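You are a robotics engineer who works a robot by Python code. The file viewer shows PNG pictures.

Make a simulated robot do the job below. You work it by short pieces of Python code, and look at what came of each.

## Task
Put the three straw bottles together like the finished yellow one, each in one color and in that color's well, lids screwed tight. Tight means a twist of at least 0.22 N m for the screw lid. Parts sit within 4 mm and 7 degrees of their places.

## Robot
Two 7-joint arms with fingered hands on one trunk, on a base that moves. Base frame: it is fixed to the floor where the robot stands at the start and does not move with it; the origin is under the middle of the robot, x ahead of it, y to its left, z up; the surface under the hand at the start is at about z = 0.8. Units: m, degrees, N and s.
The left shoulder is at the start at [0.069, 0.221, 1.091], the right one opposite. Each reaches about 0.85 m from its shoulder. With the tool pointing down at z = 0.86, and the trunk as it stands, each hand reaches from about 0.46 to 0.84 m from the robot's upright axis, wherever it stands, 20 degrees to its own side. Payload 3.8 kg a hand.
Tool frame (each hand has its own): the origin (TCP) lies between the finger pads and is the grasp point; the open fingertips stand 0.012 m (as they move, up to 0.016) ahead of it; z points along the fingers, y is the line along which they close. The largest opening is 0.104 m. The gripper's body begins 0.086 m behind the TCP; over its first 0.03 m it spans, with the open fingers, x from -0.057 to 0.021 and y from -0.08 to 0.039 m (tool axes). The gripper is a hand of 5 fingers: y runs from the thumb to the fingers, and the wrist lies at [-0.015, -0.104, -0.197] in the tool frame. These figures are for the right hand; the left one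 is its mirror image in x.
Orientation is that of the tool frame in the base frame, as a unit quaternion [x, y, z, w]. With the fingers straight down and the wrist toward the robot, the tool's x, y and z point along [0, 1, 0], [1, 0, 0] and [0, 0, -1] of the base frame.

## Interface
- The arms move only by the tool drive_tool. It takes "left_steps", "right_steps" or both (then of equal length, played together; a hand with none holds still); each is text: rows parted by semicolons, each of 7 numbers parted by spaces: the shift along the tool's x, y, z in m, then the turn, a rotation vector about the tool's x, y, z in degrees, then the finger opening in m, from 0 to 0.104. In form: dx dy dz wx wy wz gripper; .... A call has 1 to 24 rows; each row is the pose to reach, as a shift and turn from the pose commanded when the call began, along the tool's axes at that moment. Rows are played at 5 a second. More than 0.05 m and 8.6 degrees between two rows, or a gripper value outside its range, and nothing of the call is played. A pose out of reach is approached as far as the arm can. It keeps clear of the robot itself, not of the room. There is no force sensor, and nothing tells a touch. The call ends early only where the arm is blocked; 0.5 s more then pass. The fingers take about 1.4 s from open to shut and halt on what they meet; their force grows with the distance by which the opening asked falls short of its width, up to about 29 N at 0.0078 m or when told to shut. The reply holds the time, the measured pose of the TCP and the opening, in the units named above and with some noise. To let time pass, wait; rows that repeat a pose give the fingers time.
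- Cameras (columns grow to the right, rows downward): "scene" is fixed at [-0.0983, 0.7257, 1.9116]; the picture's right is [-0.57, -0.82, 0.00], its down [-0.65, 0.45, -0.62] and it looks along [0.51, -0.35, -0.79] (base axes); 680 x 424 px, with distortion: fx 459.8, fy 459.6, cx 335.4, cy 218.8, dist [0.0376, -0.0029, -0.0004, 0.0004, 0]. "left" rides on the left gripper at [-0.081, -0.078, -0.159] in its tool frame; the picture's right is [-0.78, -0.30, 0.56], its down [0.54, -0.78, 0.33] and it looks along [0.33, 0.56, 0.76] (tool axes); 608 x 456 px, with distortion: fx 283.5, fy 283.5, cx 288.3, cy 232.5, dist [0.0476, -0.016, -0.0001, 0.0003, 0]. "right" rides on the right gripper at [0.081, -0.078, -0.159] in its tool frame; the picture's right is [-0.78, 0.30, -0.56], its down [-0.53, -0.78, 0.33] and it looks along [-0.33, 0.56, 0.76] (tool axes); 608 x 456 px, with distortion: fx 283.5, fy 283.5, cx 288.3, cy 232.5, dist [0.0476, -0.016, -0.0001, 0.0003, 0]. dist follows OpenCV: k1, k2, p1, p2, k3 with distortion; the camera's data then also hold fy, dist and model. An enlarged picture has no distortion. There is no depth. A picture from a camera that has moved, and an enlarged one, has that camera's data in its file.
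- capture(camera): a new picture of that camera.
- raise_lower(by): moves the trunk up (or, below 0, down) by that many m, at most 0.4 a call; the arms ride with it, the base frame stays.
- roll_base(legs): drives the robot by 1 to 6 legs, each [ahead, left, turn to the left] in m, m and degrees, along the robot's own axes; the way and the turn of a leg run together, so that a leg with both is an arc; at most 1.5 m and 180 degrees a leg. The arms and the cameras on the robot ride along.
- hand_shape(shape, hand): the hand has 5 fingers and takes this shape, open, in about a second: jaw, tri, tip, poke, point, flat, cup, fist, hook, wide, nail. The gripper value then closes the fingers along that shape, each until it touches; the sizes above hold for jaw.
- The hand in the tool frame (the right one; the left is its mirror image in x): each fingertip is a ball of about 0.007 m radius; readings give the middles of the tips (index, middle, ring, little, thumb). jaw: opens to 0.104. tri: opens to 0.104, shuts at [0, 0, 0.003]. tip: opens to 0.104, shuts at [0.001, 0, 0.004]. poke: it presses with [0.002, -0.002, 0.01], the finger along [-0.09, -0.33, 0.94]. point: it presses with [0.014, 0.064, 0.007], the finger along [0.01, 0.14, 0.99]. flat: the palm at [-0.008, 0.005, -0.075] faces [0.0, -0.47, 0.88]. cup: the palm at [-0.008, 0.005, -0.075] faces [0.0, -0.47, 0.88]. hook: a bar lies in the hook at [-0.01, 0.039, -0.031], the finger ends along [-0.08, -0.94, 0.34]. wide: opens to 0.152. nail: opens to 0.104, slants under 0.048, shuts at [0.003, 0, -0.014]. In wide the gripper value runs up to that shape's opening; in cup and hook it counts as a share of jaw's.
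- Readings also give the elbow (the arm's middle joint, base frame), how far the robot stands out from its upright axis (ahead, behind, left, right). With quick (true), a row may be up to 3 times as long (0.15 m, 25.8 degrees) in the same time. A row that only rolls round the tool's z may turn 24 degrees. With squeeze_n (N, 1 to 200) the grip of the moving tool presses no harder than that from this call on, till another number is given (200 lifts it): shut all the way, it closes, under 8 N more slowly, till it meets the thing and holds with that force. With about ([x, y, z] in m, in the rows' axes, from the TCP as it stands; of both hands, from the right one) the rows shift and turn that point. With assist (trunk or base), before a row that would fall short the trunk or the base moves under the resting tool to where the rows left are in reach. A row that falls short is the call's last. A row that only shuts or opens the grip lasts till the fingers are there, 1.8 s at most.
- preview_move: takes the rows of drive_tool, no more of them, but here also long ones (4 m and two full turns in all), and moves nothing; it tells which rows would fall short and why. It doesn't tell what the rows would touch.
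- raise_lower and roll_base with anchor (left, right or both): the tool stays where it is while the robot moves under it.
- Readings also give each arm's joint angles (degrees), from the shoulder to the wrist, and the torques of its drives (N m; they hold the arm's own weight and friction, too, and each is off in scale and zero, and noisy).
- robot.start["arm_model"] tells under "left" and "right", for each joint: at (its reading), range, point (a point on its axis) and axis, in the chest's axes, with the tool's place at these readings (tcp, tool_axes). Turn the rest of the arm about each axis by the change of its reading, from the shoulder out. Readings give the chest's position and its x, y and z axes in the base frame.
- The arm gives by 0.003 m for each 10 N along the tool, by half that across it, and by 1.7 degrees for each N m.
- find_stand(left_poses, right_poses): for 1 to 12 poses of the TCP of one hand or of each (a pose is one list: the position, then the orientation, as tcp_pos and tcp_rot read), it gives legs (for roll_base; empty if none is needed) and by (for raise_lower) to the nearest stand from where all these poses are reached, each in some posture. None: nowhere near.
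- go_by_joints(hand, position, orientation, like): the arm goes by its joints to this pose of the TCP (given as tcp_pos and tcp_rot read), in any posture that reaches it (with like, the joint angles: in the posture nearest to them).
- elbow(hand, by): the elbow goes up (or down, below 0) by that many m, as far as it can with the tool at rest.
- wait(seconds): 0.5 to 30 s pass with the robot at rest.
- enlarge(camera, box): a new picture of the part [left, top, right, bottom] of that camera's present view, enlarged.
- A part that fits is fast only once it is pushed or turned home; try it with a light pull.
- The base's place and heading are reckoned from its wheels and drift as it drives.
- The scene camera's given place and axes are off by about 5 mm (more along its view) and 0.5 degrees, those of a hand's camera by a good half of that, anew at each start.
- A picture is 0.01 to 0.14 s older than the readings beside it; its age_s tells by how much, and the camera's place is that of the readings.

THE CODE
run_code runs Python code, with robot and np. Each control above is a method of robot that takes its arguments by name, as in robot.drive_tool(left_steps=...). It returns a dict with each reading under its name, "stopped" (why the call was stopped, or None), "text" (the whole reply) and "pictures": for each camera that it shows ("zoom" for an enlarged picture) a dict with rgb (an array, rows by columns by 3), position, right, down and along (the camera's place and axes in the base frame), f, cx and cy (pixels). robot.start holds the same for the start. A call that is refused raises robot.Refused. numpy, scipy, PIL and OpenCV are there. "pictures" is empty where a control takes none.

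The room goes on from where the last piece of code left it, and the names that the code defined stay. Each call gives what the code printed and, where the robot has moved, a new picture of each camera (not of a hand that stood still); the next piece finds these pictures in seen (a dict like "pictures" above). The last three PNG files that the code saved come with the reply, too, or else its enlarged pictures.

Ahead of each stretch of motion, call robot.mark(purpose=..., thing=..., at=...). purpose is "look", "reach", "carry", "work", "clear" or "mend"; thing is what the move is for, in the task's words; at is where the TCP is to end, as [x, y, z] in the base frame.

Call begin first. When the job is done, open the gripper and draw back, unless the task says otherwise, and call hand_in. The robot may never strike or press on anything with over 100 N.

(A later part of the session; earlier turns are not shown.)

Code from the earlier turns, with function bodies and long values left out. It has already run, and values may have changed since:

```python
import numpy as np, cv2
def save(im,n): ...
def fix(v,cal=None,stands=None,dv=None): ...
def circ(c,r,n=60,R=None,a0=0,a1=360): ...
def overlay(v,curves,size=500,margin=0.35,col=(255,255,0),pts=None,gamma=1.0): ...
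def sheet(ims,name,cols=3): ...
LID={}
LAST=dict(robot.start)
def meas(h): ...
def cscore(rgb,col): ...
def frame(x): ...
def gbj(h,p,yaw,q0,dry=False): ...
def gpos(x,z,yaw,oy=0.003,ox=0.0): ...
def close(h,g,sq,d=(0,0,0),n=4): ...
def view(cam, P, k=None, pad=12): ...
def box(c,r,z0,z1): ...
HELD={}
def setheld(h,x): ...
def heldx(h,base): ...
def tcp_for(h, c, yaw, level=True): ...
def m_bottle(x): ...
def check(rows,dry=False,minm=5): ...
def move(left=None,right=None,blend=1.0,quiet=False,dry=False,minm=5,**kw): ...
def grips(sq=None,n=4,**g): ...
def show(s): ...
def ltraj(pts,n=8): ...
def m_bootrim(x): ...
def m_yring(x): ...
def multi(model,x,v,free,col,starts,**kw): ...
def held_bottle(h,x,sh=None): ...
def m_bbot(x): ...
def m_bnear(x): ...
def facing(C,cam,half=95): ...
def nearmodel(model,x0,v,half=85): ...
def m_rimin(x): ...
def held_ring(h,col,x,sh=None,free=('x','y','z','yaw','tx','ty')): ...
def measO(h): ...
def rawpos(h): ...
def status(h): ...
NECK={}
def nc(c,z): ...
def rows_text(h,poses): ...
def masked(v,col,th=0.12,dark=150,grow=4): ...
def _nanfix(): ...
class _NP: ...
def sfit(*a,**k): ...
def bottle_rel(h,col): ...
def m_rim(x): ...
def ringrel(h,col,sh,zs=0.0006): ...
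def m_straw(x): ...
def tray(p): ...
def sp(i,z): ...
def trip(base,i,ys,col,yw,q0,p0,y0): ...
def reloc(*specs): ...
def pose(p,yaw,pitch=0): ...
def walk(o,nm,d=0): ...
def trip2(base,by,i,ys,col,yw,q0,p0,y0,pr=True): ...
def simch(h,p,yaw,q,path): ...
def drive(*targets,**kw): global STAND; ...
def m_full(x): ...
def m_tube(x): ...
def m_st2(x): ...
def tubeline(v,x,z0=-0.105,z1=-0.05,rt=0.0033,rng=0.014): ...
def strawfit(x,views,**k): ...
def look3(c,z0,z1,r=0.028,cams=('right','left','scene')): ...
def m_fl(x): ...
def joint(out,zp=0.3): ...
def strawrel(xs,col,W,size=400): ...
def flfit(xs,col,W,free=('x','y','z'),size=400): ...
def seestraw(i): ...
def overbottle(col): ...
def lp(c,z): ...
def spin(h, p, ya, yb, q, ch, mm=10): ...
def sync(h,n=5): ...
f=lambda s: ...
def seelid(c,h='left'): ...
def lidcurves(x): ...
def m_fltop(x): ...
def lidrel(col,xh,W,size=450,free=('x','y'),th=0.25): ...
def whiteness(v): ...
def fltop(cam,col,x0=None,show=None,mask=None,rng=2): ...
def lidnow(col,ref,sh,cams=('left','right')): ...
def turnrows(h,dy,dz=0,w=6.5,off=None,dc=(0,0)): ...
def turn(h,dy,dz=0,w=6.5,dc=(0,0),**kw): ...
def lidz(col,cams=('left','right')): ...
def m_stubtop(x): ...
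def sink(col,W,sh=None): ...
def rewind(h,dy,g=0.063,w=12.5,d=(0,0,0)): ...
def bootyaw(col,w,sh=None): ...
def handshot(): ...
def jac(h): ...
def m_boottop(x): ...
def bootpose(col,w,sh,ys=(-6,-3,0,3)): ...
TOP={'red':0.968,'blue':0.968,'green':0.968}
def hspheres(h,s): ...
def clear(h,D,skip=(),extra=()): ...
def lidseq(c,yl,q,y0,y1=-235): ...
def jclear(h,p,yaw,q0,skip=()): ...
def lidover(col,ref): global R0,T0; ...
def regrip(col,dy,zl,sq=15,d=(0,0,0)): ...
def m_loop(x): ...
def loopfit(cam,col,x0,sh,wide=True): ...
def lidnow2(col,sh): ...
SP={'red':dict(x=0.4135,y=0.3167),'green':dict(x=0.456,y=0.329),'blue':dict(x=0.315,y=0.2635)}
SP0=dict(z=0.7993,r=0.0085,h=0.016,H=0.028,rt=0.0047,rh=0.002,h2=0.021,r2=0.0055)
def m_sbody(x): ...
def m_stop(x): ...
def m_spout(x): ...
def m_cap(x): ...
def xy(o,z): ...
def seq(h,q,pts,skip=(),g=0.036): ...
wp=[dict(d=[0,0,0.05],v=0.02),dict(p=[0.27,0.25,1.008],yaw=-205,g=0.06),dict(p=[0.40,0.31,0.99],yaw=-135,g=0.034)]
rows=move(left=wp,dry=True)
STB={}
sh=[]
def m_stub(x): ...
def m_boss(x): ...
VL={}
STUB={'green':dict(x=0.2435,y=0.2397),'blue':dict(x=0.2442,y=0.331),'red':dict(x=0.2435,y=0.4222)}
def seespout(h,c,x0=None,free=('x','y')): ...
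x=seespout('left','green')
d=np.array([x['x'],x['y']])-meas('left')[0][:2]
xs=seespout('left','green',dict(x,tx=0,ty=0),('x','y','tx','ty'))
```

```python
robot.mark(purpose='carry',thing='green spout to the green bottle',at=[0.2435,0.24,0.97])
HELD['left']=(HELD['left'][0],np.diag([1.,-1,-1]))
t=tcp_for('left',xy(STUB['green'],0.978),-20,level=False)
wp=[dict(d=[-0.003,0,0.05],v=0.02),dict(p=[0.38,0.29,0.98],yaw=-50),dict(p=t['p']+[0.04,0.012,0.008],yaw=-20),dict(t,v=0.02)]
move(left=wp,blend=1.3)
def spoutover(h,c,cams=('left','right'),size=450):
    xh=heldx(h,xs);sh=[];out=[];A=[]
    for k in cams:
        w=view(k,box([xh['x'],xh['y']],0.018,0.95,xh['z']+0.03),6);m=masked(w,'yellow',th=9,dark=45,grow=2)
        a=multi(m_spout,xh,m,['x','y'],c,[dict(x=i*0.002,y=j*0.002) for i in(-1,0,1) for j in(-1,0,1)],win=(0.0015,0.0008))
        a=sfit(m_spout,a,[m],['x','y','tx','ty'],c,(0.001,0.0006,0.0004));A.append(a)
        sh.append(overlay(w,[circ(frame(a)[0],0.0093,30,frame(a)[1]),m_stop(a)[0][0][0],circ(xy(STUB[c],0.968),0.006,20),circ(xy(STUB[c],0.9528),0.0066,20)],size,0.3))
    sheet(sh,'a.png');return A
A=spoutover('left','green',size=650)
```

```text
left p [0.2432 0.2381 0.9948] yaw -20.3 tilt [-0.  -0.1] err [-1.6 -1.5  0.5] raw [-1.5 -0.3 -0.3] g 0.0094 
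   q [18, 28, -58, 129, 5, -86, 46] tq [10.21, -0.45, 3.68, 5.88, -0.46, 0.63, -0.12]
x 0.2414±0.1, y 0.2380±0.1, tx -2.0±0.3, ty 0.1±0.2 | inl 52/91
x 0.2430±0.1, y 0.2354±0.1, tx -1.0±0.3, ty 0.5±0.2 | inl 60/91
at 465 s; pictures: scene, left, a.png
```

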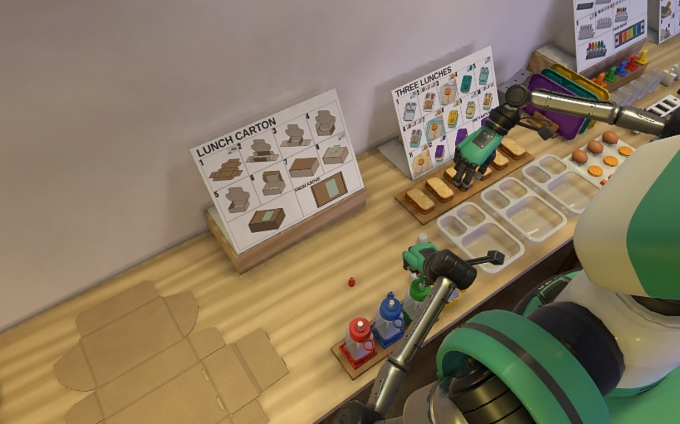

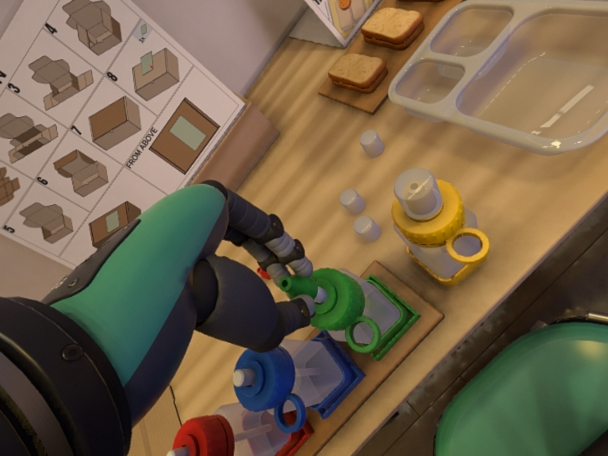

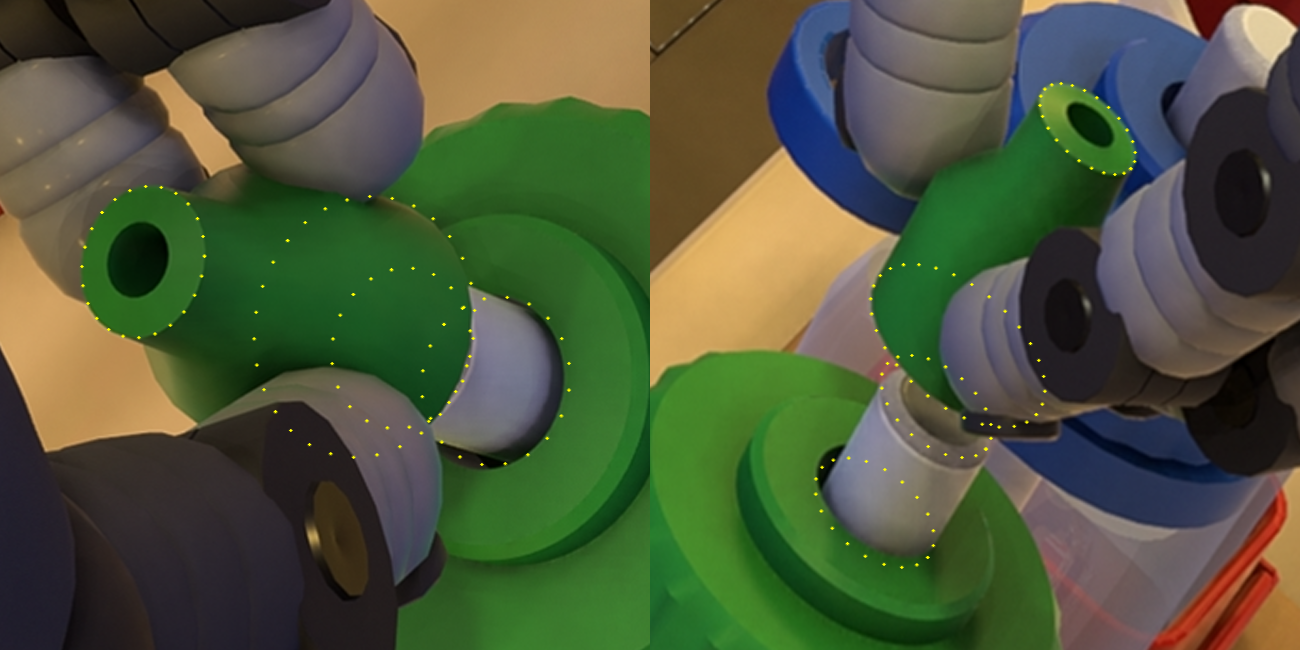

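```python
def m_boss(x):
    c,R=frame(x);return [([circ(c,x['rb'],48,R)],0),([circ(c+R@[0,0,-x['dz']],x['rf'],60,R)],0)]
BS0=dict(z=0.9528,rb=0.0116,rf=0.0218,dz=0.0038)
BS={};sh=[]
for c in('green','blue'):
  for w in VL[c]:
    s0=STB[c,w['cam']];b=multi(m_boss,dict(BS0,x=s0['x'],y=s0['y']),w,['x','y'],None,[dict(x=i*0.001,y=j*0.001) for i in(-1,0,1) for j in(-1,0,1)],win=(0.001,0.0005))
    b=sfit(m_boss,b,[w],['x','y','rb','rf','dz'],None,(0.0006,0.0004,0.0003),show=sh,size=400);print('   stub-boss',(1e3*np.array([s0['x']-b['x'],s0['y']-b['y']])).round(2))
sheet(sh,'a.png',4)
```

```text
x 0.2413±0.1, y 0.2396±0.1, rb 0.0125±0.1, rf 0.0228±0.0, dz 0.0048±0.1 | inl 73/110
   stub-boss [ 0.75 -0.18]
x 0.2430±0.0, y 0.2408±0.1, rb 0.0122±0.0, rf 0.0226±0.0, dz 0.0045±0.1 | inl 69/110
   stub-boss [0.76 0.02]
x 0.2417±0.0, y 0.3307±0.0, rb 0.0126±0.0, rf 0.0228±0.0, dz 0.0050±0.1 | inl 89/110
   stub-boss [1.43 0.4 ]
x 0.2433±0.0, y 0.3325±0.1, rb 0.0125±0.0, rf 0.0227±0.0, dz 0.0050±0.1 | inl 80/110
   stub-boss [ 0.88 -0.35]
at 465 s; pictures: a.png
```

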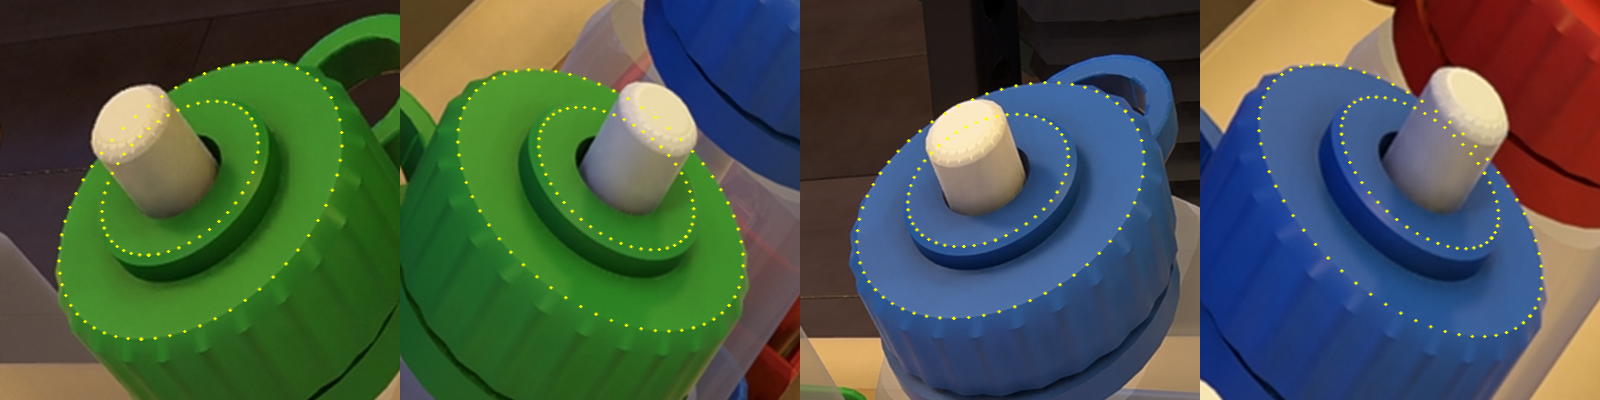

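```python
BS0=dict(z=0.9533,rb=0.0125,rf=0.0228,dz=0.005)
SOFF={'green':np.array([0.00075,-0.0001]),'blue':np.array([0.001,0.0])}
for w in VL['red']:
    s0=STB['red',w['cam']];b=multi(m_boss,dict(BS0,z=0.9528,x=s0['x'],y=s0['y']),w,['x','y'],None,[dict(x=i*0.001,y=j*0.001) for i in(-1,0,1) for j in(-1,0,1)],win=(0.001,0.0005));print('red stub-boss',(1e3*np.array([s0['x']-b['x'],s0['y']-b['y']])).round(2))
def bossfit(c,w,x0=None,rng=2):
    m=masked(w,'yellow',th=9,dark=45,grow=2);g=m['_g'];g[cscore(w['rgb'],c)<0.05]=np.nan
    x0=x0 or dict(BS0,x=STUB[c]['x']-SOFF.get(c,[0,0])[0],y=STUB[c]['y'])
    b=multi(m_boss,x0,m,['x','y'],None,[dict(x=i*0.001,y=j*0.001) for i in range(-rng,rng+1) for j in range(-rng,rng+1)],win=(0.0007,0.0004),thr=1.5);return sfit(m_boss,b,[m],['x','y'],None,(0.0004,),thr=1.5)
def partrel(h,c,xp,model,col,cams=('left','right'),size=600,tilt=True,curves=None,off=None,top=0.035):
    xh=heldx(h,xp);sh=[];out=[];A=[]
    for k in cams:
        print(k);w=view(k,box([xh['x'],xh['y']],0.024,0.945,0.955)+box([xh['x'],xh['y']],0.015,xh['z'],xh['z']+top),5);m=masked(w,'yellow',th=9,dark=45,grow=2)
        a=multi(model,xh,m,['x','y'],col,[dict(x=i*0.002,y=j*0.002) for i in(-1,0,1) for j in(-1,0,1)],win=(0.0015,0.0008))
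        a=sfit(model,a,[m],['x','y','tx','ty'] if tilt else['x','y'],col,(0.001,0.0006,0.0004));b=bossfit(c,w);A.append((a,b))
        d=np.array([b['x']-a['x'],b['y']-a['y']])+(SOFF[c] if off is None else off);V=fix(w);kk=(np.array([a['x'],a['y']])-V['position'][:2])/(V['position'][2]-a['z']);print('   ',(d*1e3).round(2),kk.round(2));out.append((d,kk))
        cc,R=frame(a);sh.append(overlay(w,[circ(cc,a['r'],30,R),circ(cc+R@[0,0,a['H'] if 'rt' in a else a['h']],a.get('rt',a['r2']),20,R)]+[it[0][0][::2] for it in m_boss(b)],size,0.1))
    sheet(sh,'a.png');s=joint(out,0.15);print('bottom z %.4f'%(xh['z']+s[2]));return s,xh['z']+s[2],A
s,zb,A=partrel('left','green',xs,m_spout,'green')
```

```text
red stub-boss [-0.39  0.62]
red stub-boss [0.19 0.11]
left
x 0.2414±0.1, y 0.2380±0.1, tx -1.9±0.3, ty 0.1±0.2 | inl 51/91
x 0.2439±0.0, y 0.2402±0.0 | inl 50/110
    [3.22 2.04] [0.56 0.27]
right
x 0.2429±0.1, y 0.2354±0.1, tx -1.0±0.3, ty 0.6±0.3 | inl 60/91
x 0.2430±0.0, y 0.2409±0.0 | inl 68/110
    [0.84 5.38] [-0.17  1.35]
joint: shift mm [1.42 1.23] held higher by -3.07
bottom z 0.9754
at 465 s; pictures: a.png
```

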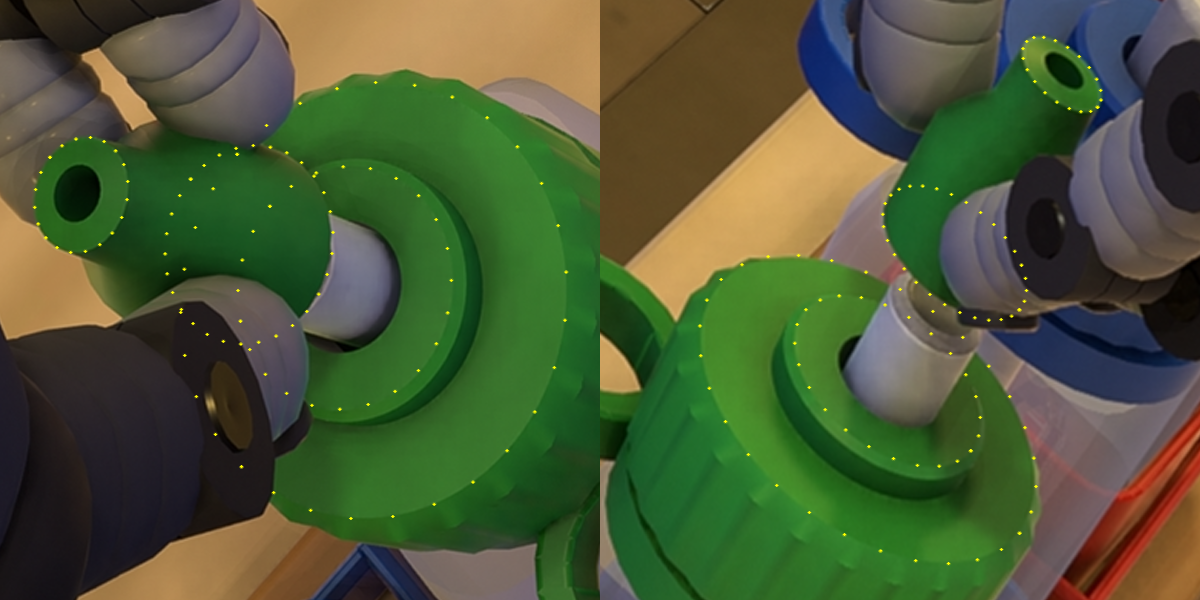

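```python
SOFF['red']=np.array([0.0,0.0004])
p,R=meas('left');HELD['left']=(HELD['left'][0]+[0,0,0.0025],HELD['left'][1])
move(left=[dict(d=[0.0015,0.0013,-0.002],v=0.002),dict(d=[0,0,-0.003],v=0.003)])
s,zb,A=partrel('left','green',xs,m_spout,'green')
```

```text
left p [0.2461 0.2407 0.9904] yaw -20.3 tilt [ 0. -0.] err [-0.3 -0.2  1. ] raw [-0.4 -0.3  0. ] g 0.0094 
   q [18, 28, -57, 128, 5, -85, 46] tq [9.5, -0.14, 3.95, 5.54, -0.43, 0.57, -0.1]
left
x 0.2454±0.1, y 0.2415±0.1, tx -2.1±0.2, ty 1.7±0.2 | inl 44/91
x 0.2447±0.0, y 0.2409±0.0 | inl 42/110
    [ 0.12 -0.66] [0.56 0.27]
right
x 0.2444±0.1, y 0.2409±0.2, tx -1.2±0.5, ty 0.9±0.2 | inl 48/91
x 0.2429±0.0, y 0.2410±0.0 | inl 66/110
    [-0.74  0.02] [-0.15  1.33]
joint: shift mm [-0.47 -0.96] held higher by -0.8
bottom z 0.9707
at 466 s; pictures: scene, left, a.png
```

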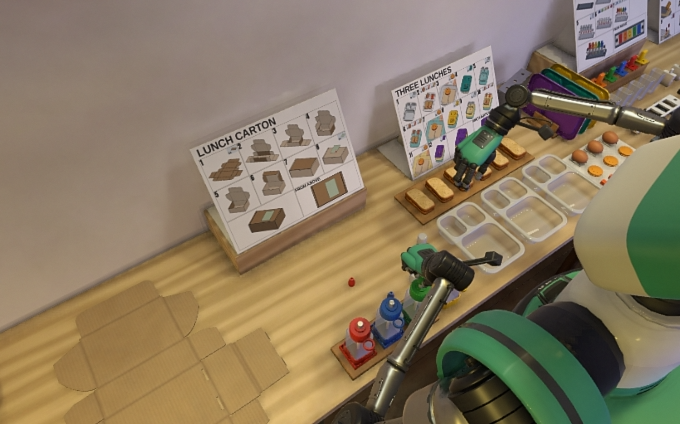

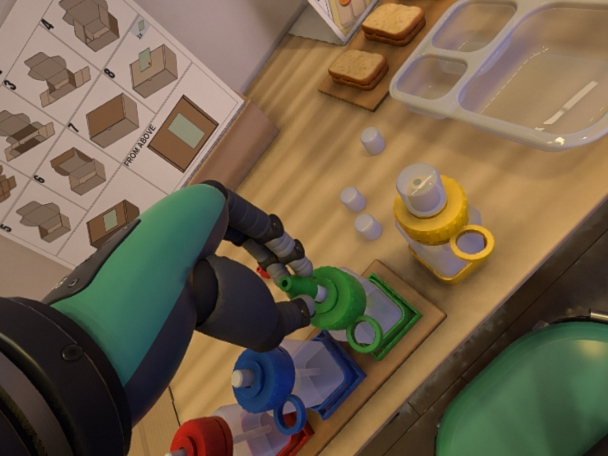

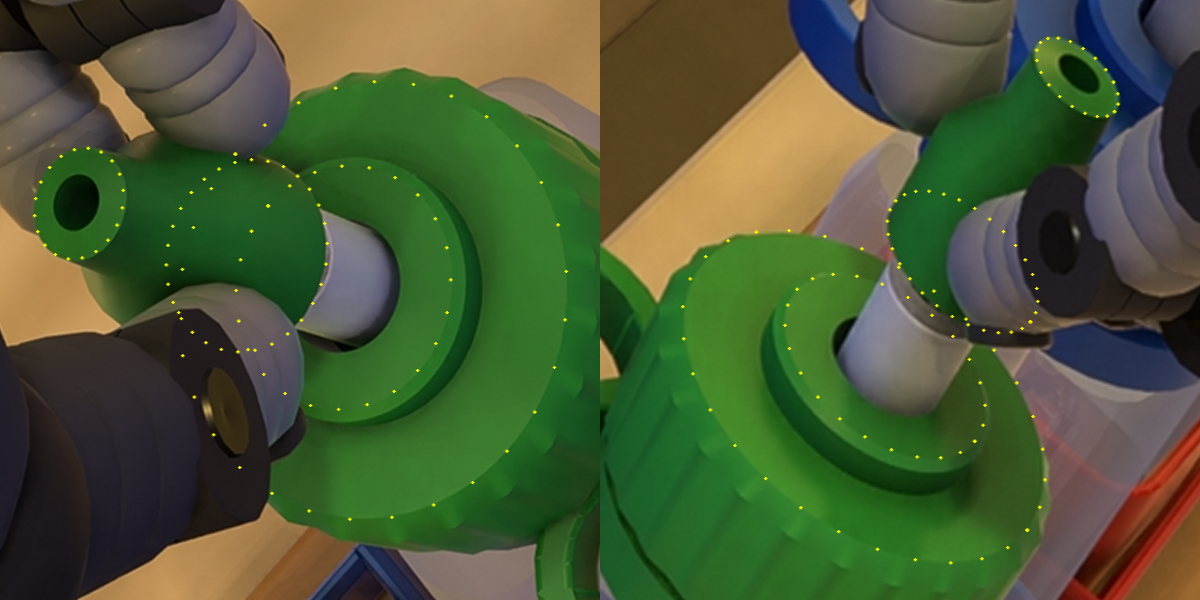

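```python
robot.mark(purpose='work',thing='push the green spout on',at=[0.2445,0.24,0.97])
move(left=[dict(d=[-0.0005,-0.0007,-0.0015],v=0.002),dict(d=[0,0,-0.016],v=0.003)])
print(LAST['left_fingertips'])
s,zb,A=partrel('left','green',xs,m_spout,'green')
```

```text
left p [0.2445 0.238  0.9753] yaw -20.5 tilt [-0.3 -0.1] err [-1.3 -2.1  3.4] raw [ 0.3 -1.6  3. ] g 0.0106 
   q [17, 29, -58, 127, 3, -82, 46] tq [5.48, 1.63, 2.05, 3.31, 0.03, -0.21, -0.14]
[[-0.0093, 0.0083, 0.0044], [0.0102, 0.0096, 0.0029], [0.0249, -0.0057, -0.0656], [0.0371, -0.0061, -0.0718], [-0.0009, -0.0155, 0.0031]]
left
x 0.2446±0.1, y 0.2399±0.1, tx -1.4±0.2, ty -0.1±0.4 | inl 22/91
x 0.2436±0.0, y 0.2396±0.0 | inl 43/110
    [-0.24 -0.36] [0.57 0.27]
right
x 0.2433±0.1, y 0.2416±0.2, tx -4.3±0.5, ty 2.4±0.3 | inl 42/91
x 0.2428±0.0, y 0.2409±0.0 | inl 52/110
    [ 0.26 -0.81] [-0.15  1.26]
joint: shift mm [ 0.12 -0.18] held higher by 0.52
bottom z 0.9570
at 468 s; pictures: scene, left, a.png
```

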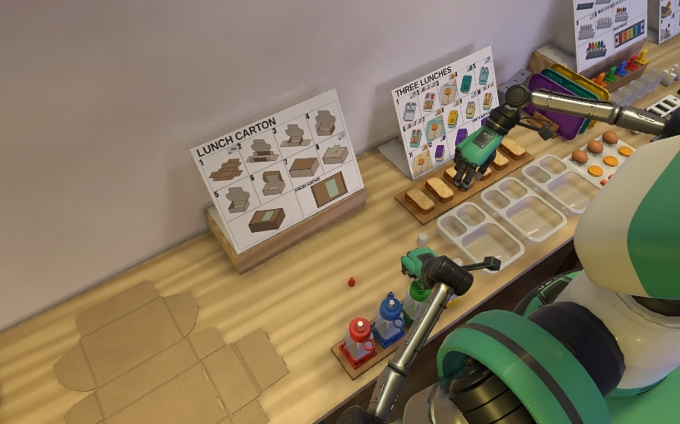

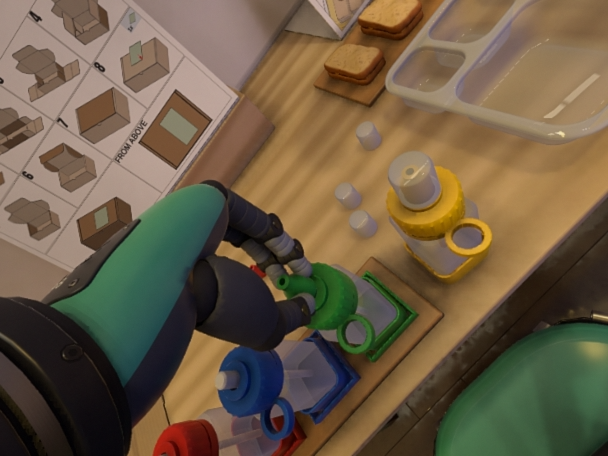

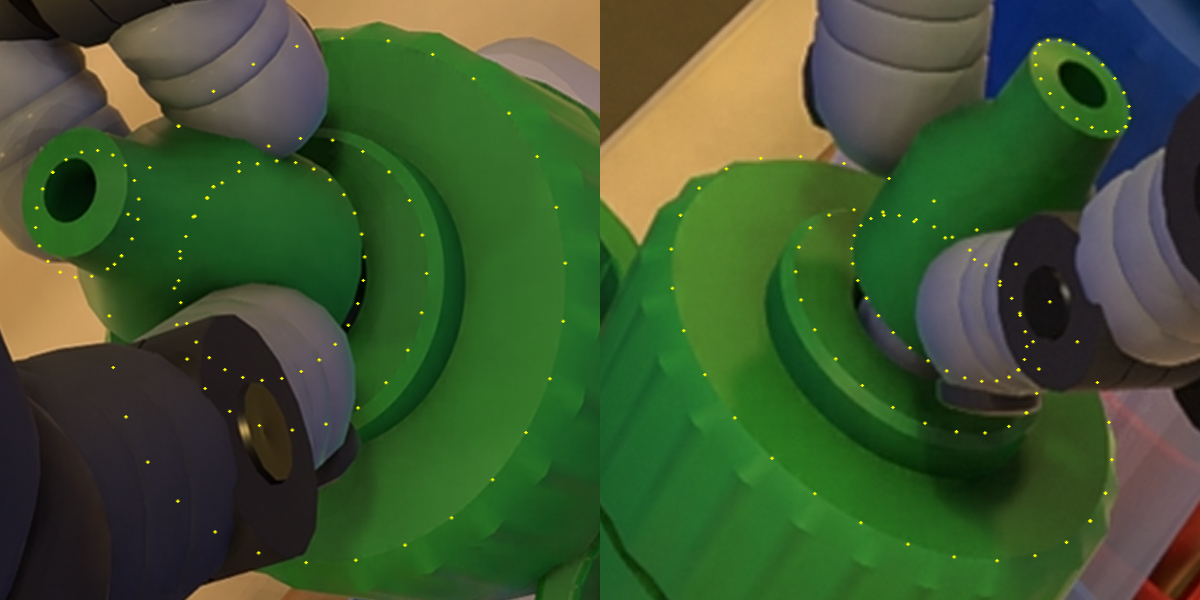

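```python
def tipfit(c,w,x0,rng=2,st=0.0015):
    md=lambda x:[([circ(xy(x,x['z']),0.0049,30)],0),([circ(xy(x,x['z']),0.0023,20)],0)]
    b=multi(md,x0,w,['x','y'],None,[dict(x=i*st,y=j*st) for i in range(-rng,rng+1) for j in range(-rng,rng+1)],win=(0.0008,0.0004),thr=1.5);return sfit(md,b,[w],['x','y'],None,(0.0003,),thr=1.5),md
def tipheight(c,c0,zb,cams=('left','right'),dz=0.029,name='a.png',rng=3):
    out=[];sh=[]
    for k in cams:
        w=view(k,box(c0,0.025,zb-0.006,zb)+box(c0,0.014,zb,zb+0.036),5)
        b=bossfit(c,w,dict(BS0,x=c0[0],y=c0[1],z=zb),rng);t,md=tipfit(c,w,dict(x=b['x'],y=b['y'],z=zb+dz))
        d=np.array([b['x']-t['x'],b['y']-t['y']]);V=fix(w);kk=(xy(t,0)[:2]-V['position'][:2])/(V['position'][2]-t['z']);out.append((d,kk));print(k,(d*1e3).round(2),kk.round(2))
        sh.append(overlay(w,[it[0][0][::2] for it in m_boss(b)+md(t)],600,0.1))
    sheet(sh,name);s=joint(out,0.05);print(c,'tip above boss %.1f mm'%((dz+s[2])*1e3));return dz+s[2]
tipheight('yellow',[0.2355,0.1375],0.9418,name='b.png')
tipheight('green',[0.243,0.24],0.9533,dz=0.032)
```

```text
x 0.2353±0.0, y 0.1341±0.0 | inl 41/110
x 0.2347±0.0, y 0.1344±0.0 | inl 26/52
left [ 0.55 -0.39] [ 0.56 -0.34]
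x 0.2338±0.0, y 0.1358±0.0 | inl 39/110
x 0.2346±0.0, y 0.1351±0.0 | inl 35/52
right [-0.78  0.65] [-0.19  0.9 ]
joint: shift mm [-0.32 -0.18] held higher by -1.09
yellow tip above boss 27.9 mm
x 0.2436±0.0, y 0.2396±0.0 | inl 46/110
x 0.2454±0.0, y 0.2396±0.0 | inl 31/52
left [-1.81  0.02] [0.68 0.32]
x 0.2428±0.0, y 0.2409±0.0 | inl 49/110
x 0.2446±0.0, y 0.2408±0.1 | inl 39/52
right [-1.78  0.15] [-0.16  1.41]
joint: shift mm [-1.81  0.03] held higher by -0.06
green tip above boss 31.9 mm
at 468 s; pictures: b.png, a.png
```

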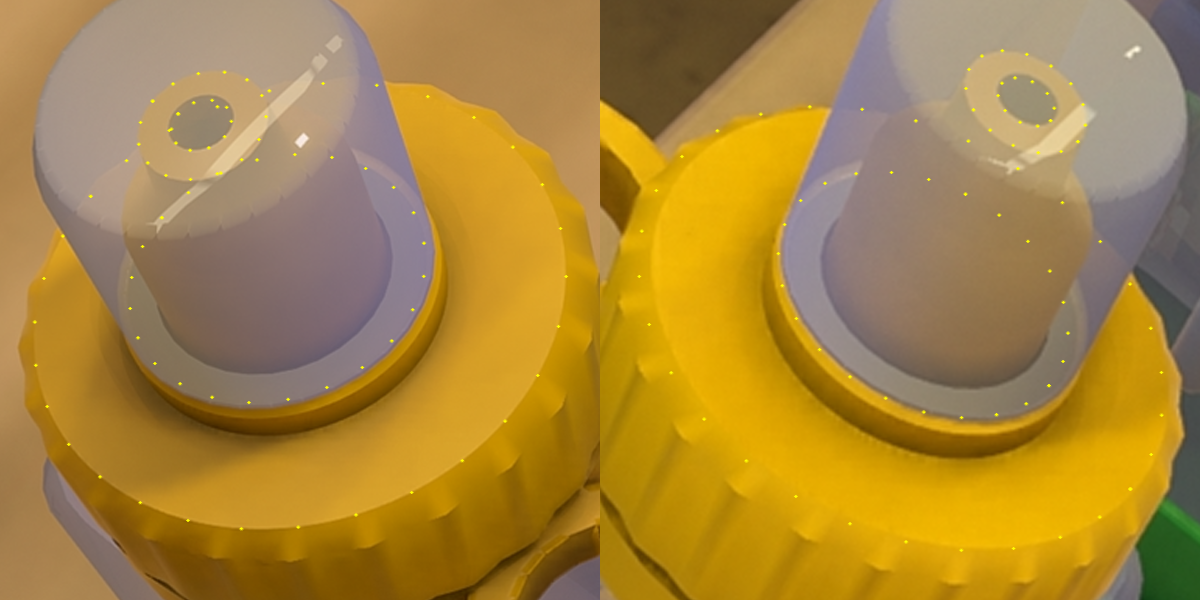

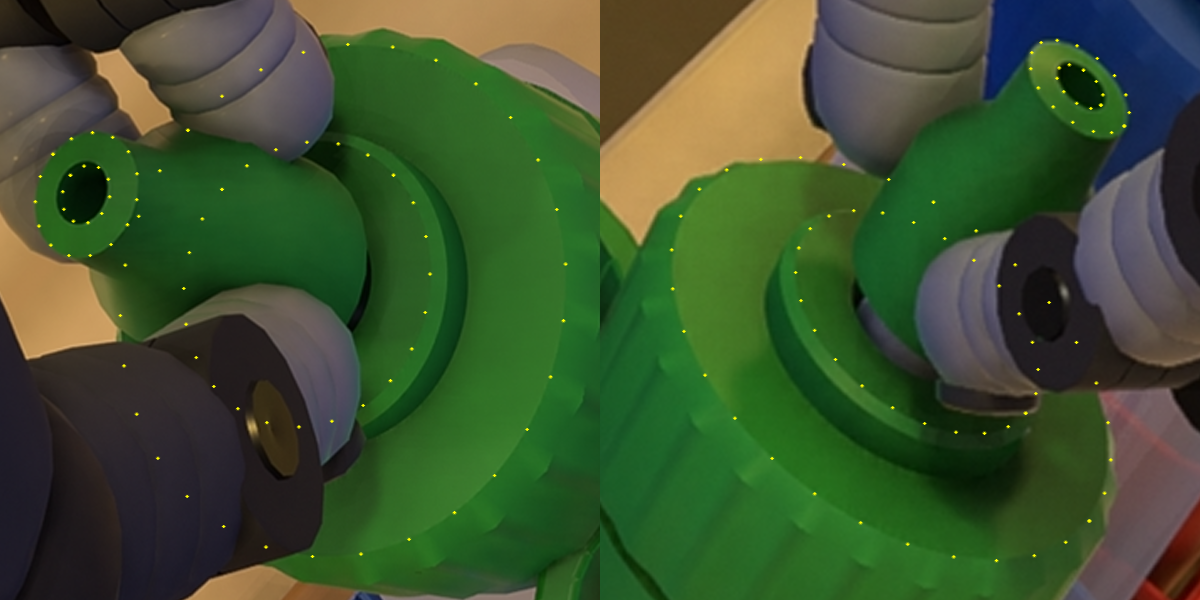

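```python
move(left=[dict(d=[-0.0006,0,0],v=0.0004),dict(d=[0,0,-0.0045],v=0.0012)],squeeze_n=25)
print(LAST['left_fingertips'])
tipheight('green',[0.243,0.24],0.9533,dz=0.030)
```

```text
left p [0.2449 0.2404 0.9699] yaw -20.5 tilt [-0.4  0.1] err [-0.4  0.2  2.5] raw [0.4 0.9 3. ] g 0.0068 
   q [17, 29, -58, 126, 3, -82, 46] tq [5.45, 0.46, 1.78, 3.76, 0.22, 0.43, 0.01]
[[-0.0122, 0.0088, 0.0042], [0.008, 0.0071, 0.0032], [0.0265, -0.0037, -0.0665], [0.0371, -0.0061, -0.0718], [-0.0034, -0.0107, 0.0014]]
x 0.2455±0.0, y 0.2362±0.0 | inl 34/110
x 0.2481±0.0, y 0.2368±0.0 | inl 20/52
left [-2.65 -0.62] [0.72 0.3 ]
x 0.2445±0.0, y 0.2379±0.0 | inl 51/110
x 0.2469±0.0, y 0.2388±0.1 | inl 28/52
right [-2.39 -0.86] [-0.15  1.38]
joint: shift mm [-2.44 -0.53] held higher by 0.25
green tip above boss 30.3 mm
at 470 s; pictures: scene, left, a.png
```

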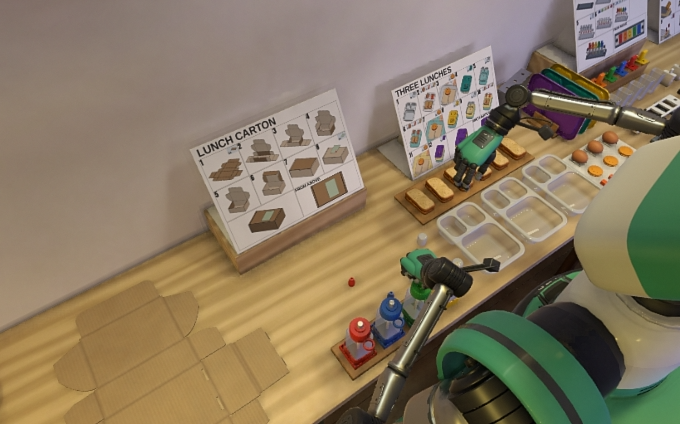

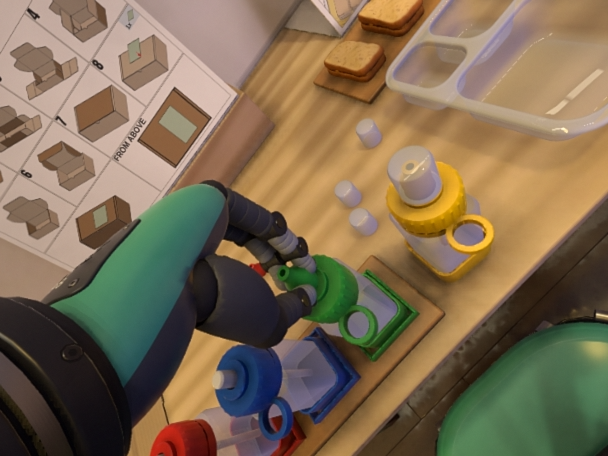

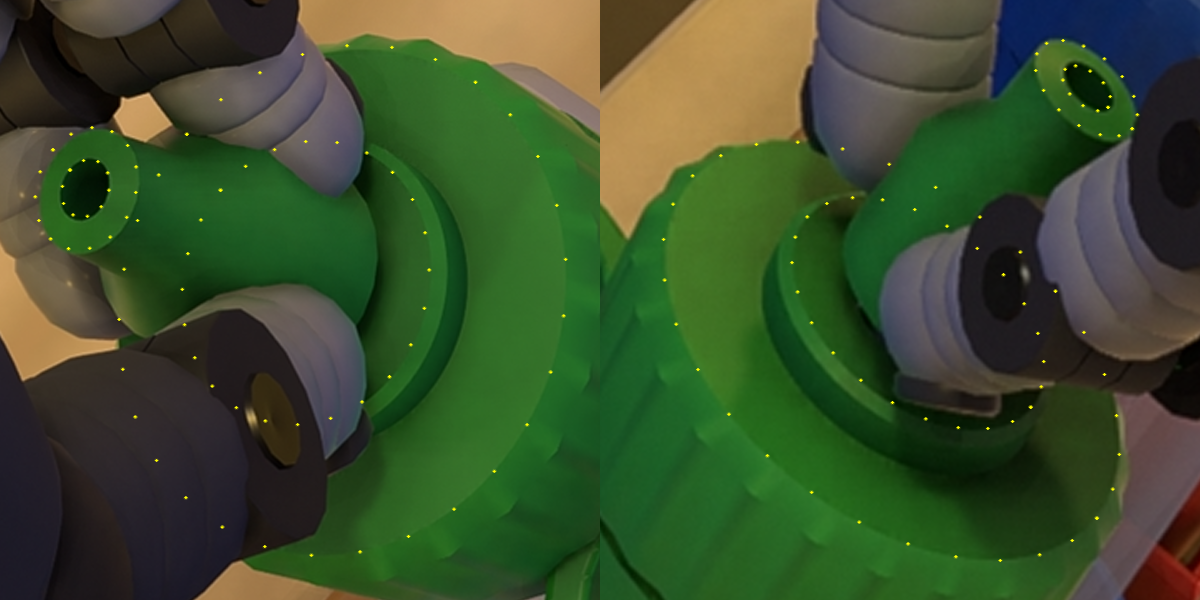

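```python
grips(left=0.028,n=2)
move(left=[dict(d=[0,0,0.0165],v=0.008,g=0.026)])
h=tipheight('green',[0.243,0.24],0.9533,dz=0.030)
```

```text
left p [0.2438 0.2409 0.9671] yaw -20.3 tilt [ 0. -0.] err [-1.4  0.7 -0.3] raw [-0.7  1.  -1.4] g 0.0306 
   q [16, 29, -58, 126, 3, -81, 47] tq [10.44, -1.4, 3.95, 6.39, -0.5, 0.55, -0.08]
left p [0.2439 0.2392 0.9837] yaw -20.4 tilt [ 0. -0.] err [-1.3 -1.  -0.1] raw [0.7 0.4 0.1] g 0.0274 
   q [17, 28, -58, 128, 4, -84, 46] tq [10.66, -1.32, 3.61, 5.83, -0.46, 0.6, -0.13]
x 0.2447±0.0, y 0.2387±0.0 | inl 49/110
x 0.2455±0.0, y 0.2388±0.0 | inl 34/52
left [-0.87 -0.06] [0.64 0.29]
x 0.2449±0.0, y 0.2404±0.0 | inl 65/110
x 0.2464±0.0, y 0.2394±0.1 | inl 30/52
right [-1.52  0.91] [-0.16  1.39]
joint: shift mm [-1.4 -0.3] held higher by -0.86
green tip above boss 29.1 mm
at 474 s; pictures: scene, left, a.png
```

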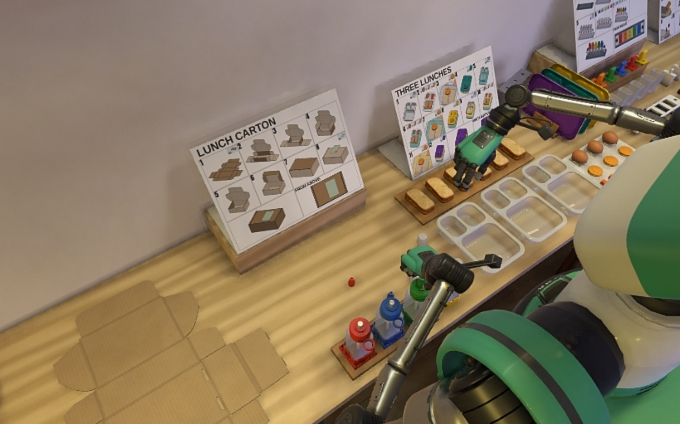

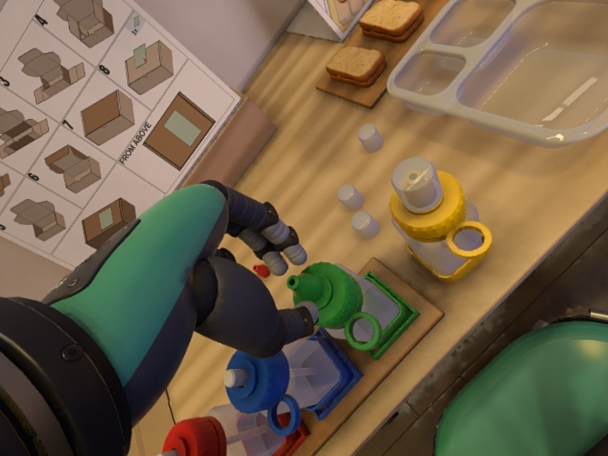

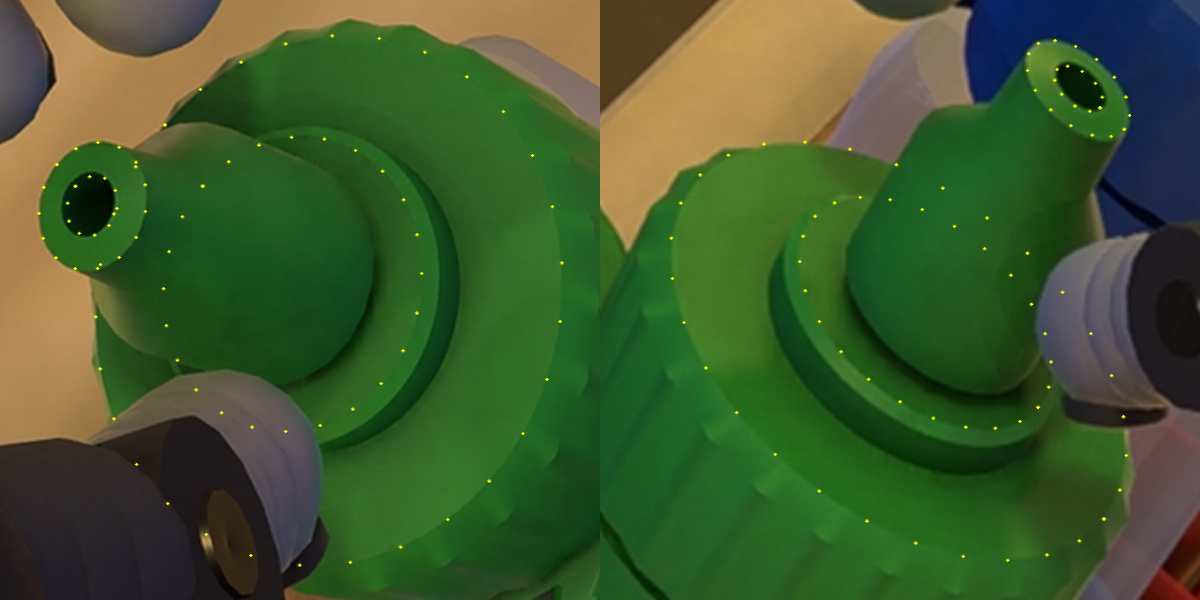

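```python
close('left',0.0,12,d=(0.0007,-0.0003,-0.001),n=3)
move(left=[dict(d=[0,0,-0.0085],v=0.0025)])
print(LAST['left_fingertips'])
h=tipheight('green',[0.2445,0.24],0.9533,dz=0.029)
```

```text
left p [0.2437 0.2413 0.9843] yaw -20.4 tilt [-0. -0.] err [-2.2  1.4  1.5] raw [-1.8  0.7  0.2] g 0.011 
   q [17, 29, -58, 128, 4, -84, 46] tq [9.39, -0.99, 2.96, 5.64, -0.33, 0.44, -0.16]
   tips [[-0.0089, 0.0118, 0.0037], [0.0089, 0.0107, 0.0027], [-0.001, -0.0096, 0.0016]]
left p [0.2439 0.239  0.9802] yaw -20.3 tilt [-0.5 -0.1] err [-2.  -0.8  5.8] raw [ 1.4 -0.7  6.6] g 0.0109 
   q [17, 28, -58, 127, 4, -83, 46] tq [4.28, 2.24, 1.54, 1.48, 0.16, -0.23, -0.18]
[[-0.0081, 0.0099, 0.0031], [0.0103, 0.0113, 0.003], [0.0251, -0.0052, -0.0647], [0.0371, -0.0055, -0.0704], [-0.0003, -0.0103, 0.0012]]
x 0.2446±0.0, y 0.2387±0.0 | inl 38/110
x 0.2453±0.0, y 0.2379±0.0 | inl 31/52
left [-0.66  0.8 ] [0.66 0.29]
x 0.2442±0.0, y 0.2390±0.0 | inl 65/110
x 0.2463±0.0, y 0.2368±0.1 | inl 39/52
right [-2.06  2.19] [-0.15  1.36]
joint: shift mm [-1.73  0.3 ] held higher by -1.45
green tip above boss 27.6 mm
at 478 s; pictures: scene, left, a.png
```

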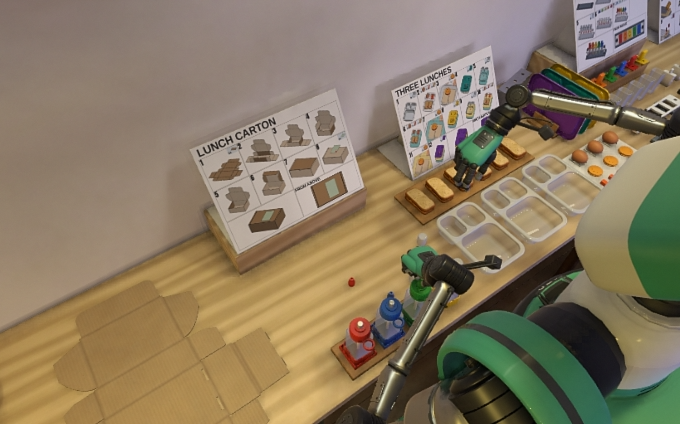

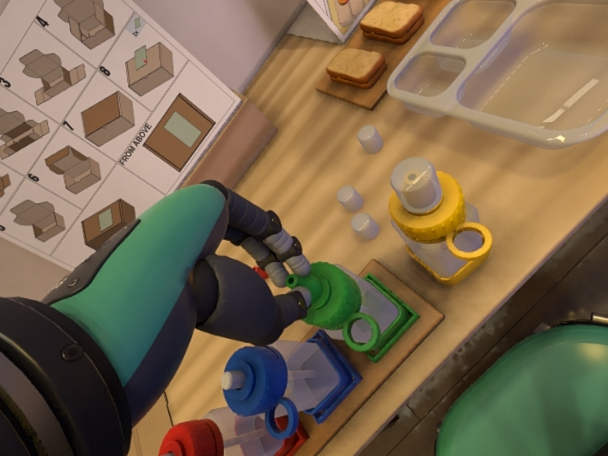

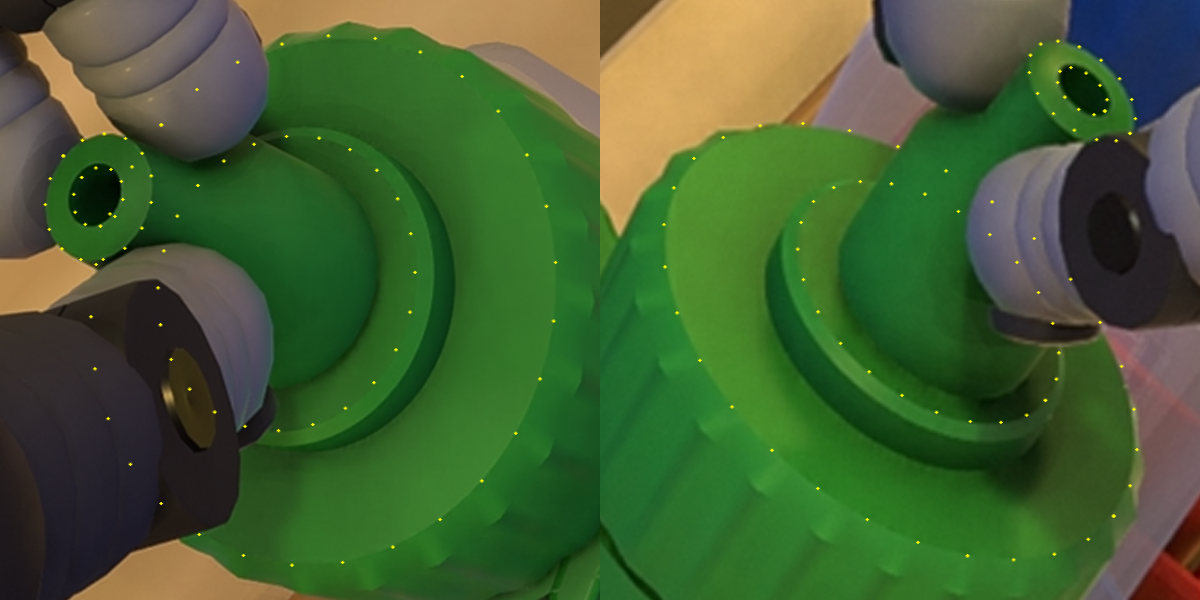

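```python
robot.mark(purpose='clear',thing='green spout',at=[0.27,0.25,1.02])
move(left=[dict(d=[0,0,0.005],v=0.003)],quiet=True)
grips(left=0.032,n=2)
TOP['green']=0.982
robot.mark(purpose='reach',thing='red spout',at=[0.413,0.315,0.816])
wp=[dict(d=[0,0,0.03],v=0.015),dict(p=[0.33,0.275,1.005],yaw=-45,g=0.034),dict(p=xy(SP['red'],0.92)+[-0.012,-0.004,0],yaw=-74),dict(p=xy(SP['red'],0.865),v=0.03)]
rows=move(left=wp,dry=True);clear('left',rows['left'],('green lid',))
move(left=wp)
x=SP['red']=seespout('left','red')
w=view('right',box([0.2445,0.24],0.025,0.945,0.985),5);b=bossfit('green',w);t,md=tipfit('green',w,dict(x=b['x'],y=b['y'],z=0.9533+0.028));print((np.array([b['x']-t['x'],b['y']-t['y']])*1e3).round(2))
save(overlay(w,[it[0][0][::4] for it in m_boss(b)],500,0.6),'b.png')
```

```text
left p [0.2429 0.2397 0.9786] yaw -20.4 tilt [ 0.1 -0.1] err [-3.  -0.2 -0.8] raw [-1.5 -0.3 -1.4] g 0.0303 
   q [17, 29, -58, 127, 4, -83, 46] tq [9.82, -1.1, 3.86, 5.99, -0.45, 0.6, -0.09]
left {'q': [38.5, 25.6, -53.5, 67.2, 75.4, -54.1, -54.7], 'margin': 15, 'j': 4, 'err': 0.0, 'elbow': [0.12, 0.57, 1.14], 'ezmin': 1.09, 'j4': 67, 'step': 16, 'n': 13}
ok True
   clearance [('green top', (-0.003, 0, 8)), ('green body', (0.05, 0, 10)), ('blue top', (0.053, 4, 8))]
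left p [0.4118 0.3158 0.8635] yaw -73.9 tilt [ 0.2 -0.1] err [-1.   0.5 -1.5] raw [-1.6 -0.1 -2.3] g 0.0319 
   q [38, 25, -52, 67, 74, -55, -55] tq [18.36, 0.53, 5.0, 4.93, 0.3, 0.48, -0.13]
x 0.4129±0.0, y 0.3170±0.0 | inl 78/91
x 0.4129±0.0, y 0.3170±0.0 | inl 59/91
part-TCP [1.1 1.2]
x 0.2446±0.0, y 0.2386±0.0 | inl 67/110
x 0.2461±0.0, y 0.2378±0.1 | inl 31/52
[-1.52  0.74]
at 484 s; pictures: scene, left, a.png, b.png
```

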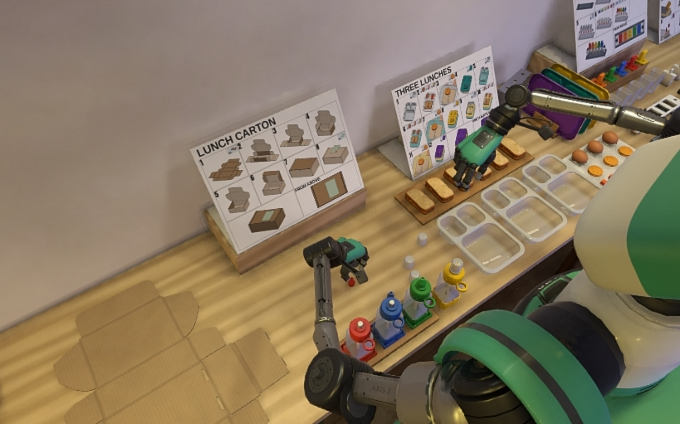

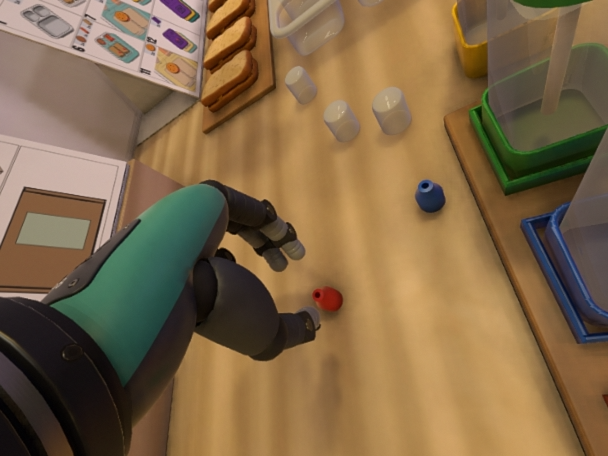

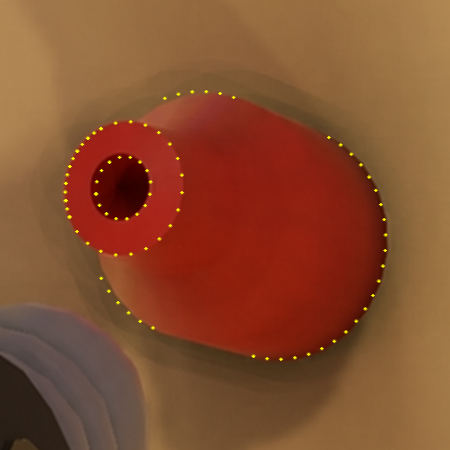

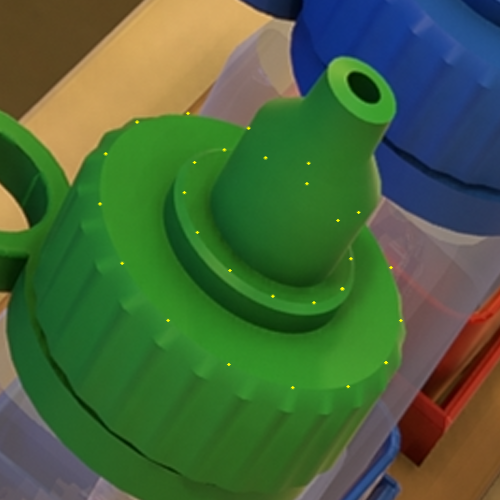

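```python
SP0['H']=0.0276
move(left=[dict(p=gpos(x,0.8158,-74,oy=-0.0005),v=0.016)])
x=seespout('left','red',dict(x,H=0.0276));d=np.array([x['x'],x['y']])-meas('left')[0][:2];assert np.linalg.norm(d)<0.004
close('left',0.0,12,d=(d[0]*0.8,d[1]*0.8,0),n=3)
xs=seespout('left','red',dict(x,tx=0,ty=0),('x','y','tx','ty'));setheld('left',xs)
HELD['left']=(HELD['left'][0]+[0,0,0.001],np.diag([1.,-1,-1]))
t=tcp_for('left',xy(STUB['red'],0.976),-140,level=False)
wp=[dict(d=[0,0.003,0.05],v=0.02),dict(p=[0.37,0.37,0.98],yaw=-100),dict(p=t['p']+[0.04,-0.012,0.01],yaw=-140),dict(t,v=0.02)]
rows=move(left=wp,blend=1.3,dry=True);clear('left',rows['left'],('red top','red lid'))
```

```text
left p [0.4134 0.3169 0.8158] yaw -73.9 tilt [ 0.2 -0.1] err [ 0.6 -0.6 -0. ] raw [ 1.4  0.5 -0. ] g 0.0319 
   q [37, 20, -52, 55, 76, -51, -64] tq [18.85, 0.29, 3.9, 4.86, 0.31, 0.38, -0.03]
x 0.4123±0.0, y 0.3158±0.0 | inl 80/91
x 0.4123±0.0, y 0.3158±0.0 | inl 67/91
part-TCP [-1.1 -1.1]
left p [0.4124 0.3181 0.8149] yaw -73.9 tilt [ 0.2 -0.2] err [ 0.4  1.5 -0.9] raw [ 1.8  0.8 -1. ] g 0.0112 
   q [37, 20, -52, 56, 76, -51, -64] tq [19.38, 0.5, 4.38, 5.16, 0.28, 0.37, -0.02]
   tips [[-0.0089, 0.0127, 0.0041], [0.0093, 0.0121, 0.0031], [-0.0005, -0.012, 0.0035]]
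x 0.4117±0.0, y 0.3156±0.0 | inl 44/91
x 0.4135±0.0, y 0.3165±0.1, tx 2.0±0.2, ty -3.9±0.1 | inl 63/91
part-TCP [ 1.1 -1.6]
in hand [ 0.6  1.9 15.6] axis [-4.5  0.7] yaw rel 73.9
left {'q': [37.5, 51.2, -51.0, 103.2, 96.2, -95.7, -96.1], 'margin': 17, 'j': 6, 'err': 0.0, 'elbow': [0.07, 0.68, 1.2], 'ezmin': 1.13, 'j4': 57, 'step': 7, 'n': 16}
ok True
   clearance [('blue lid', (0.037, 0, 0)), ('blue top', (0.04, 0, 0)), ('blue body', (0.054, 0, 0))]
at 488 s; pictures: scene, left, a.png
```

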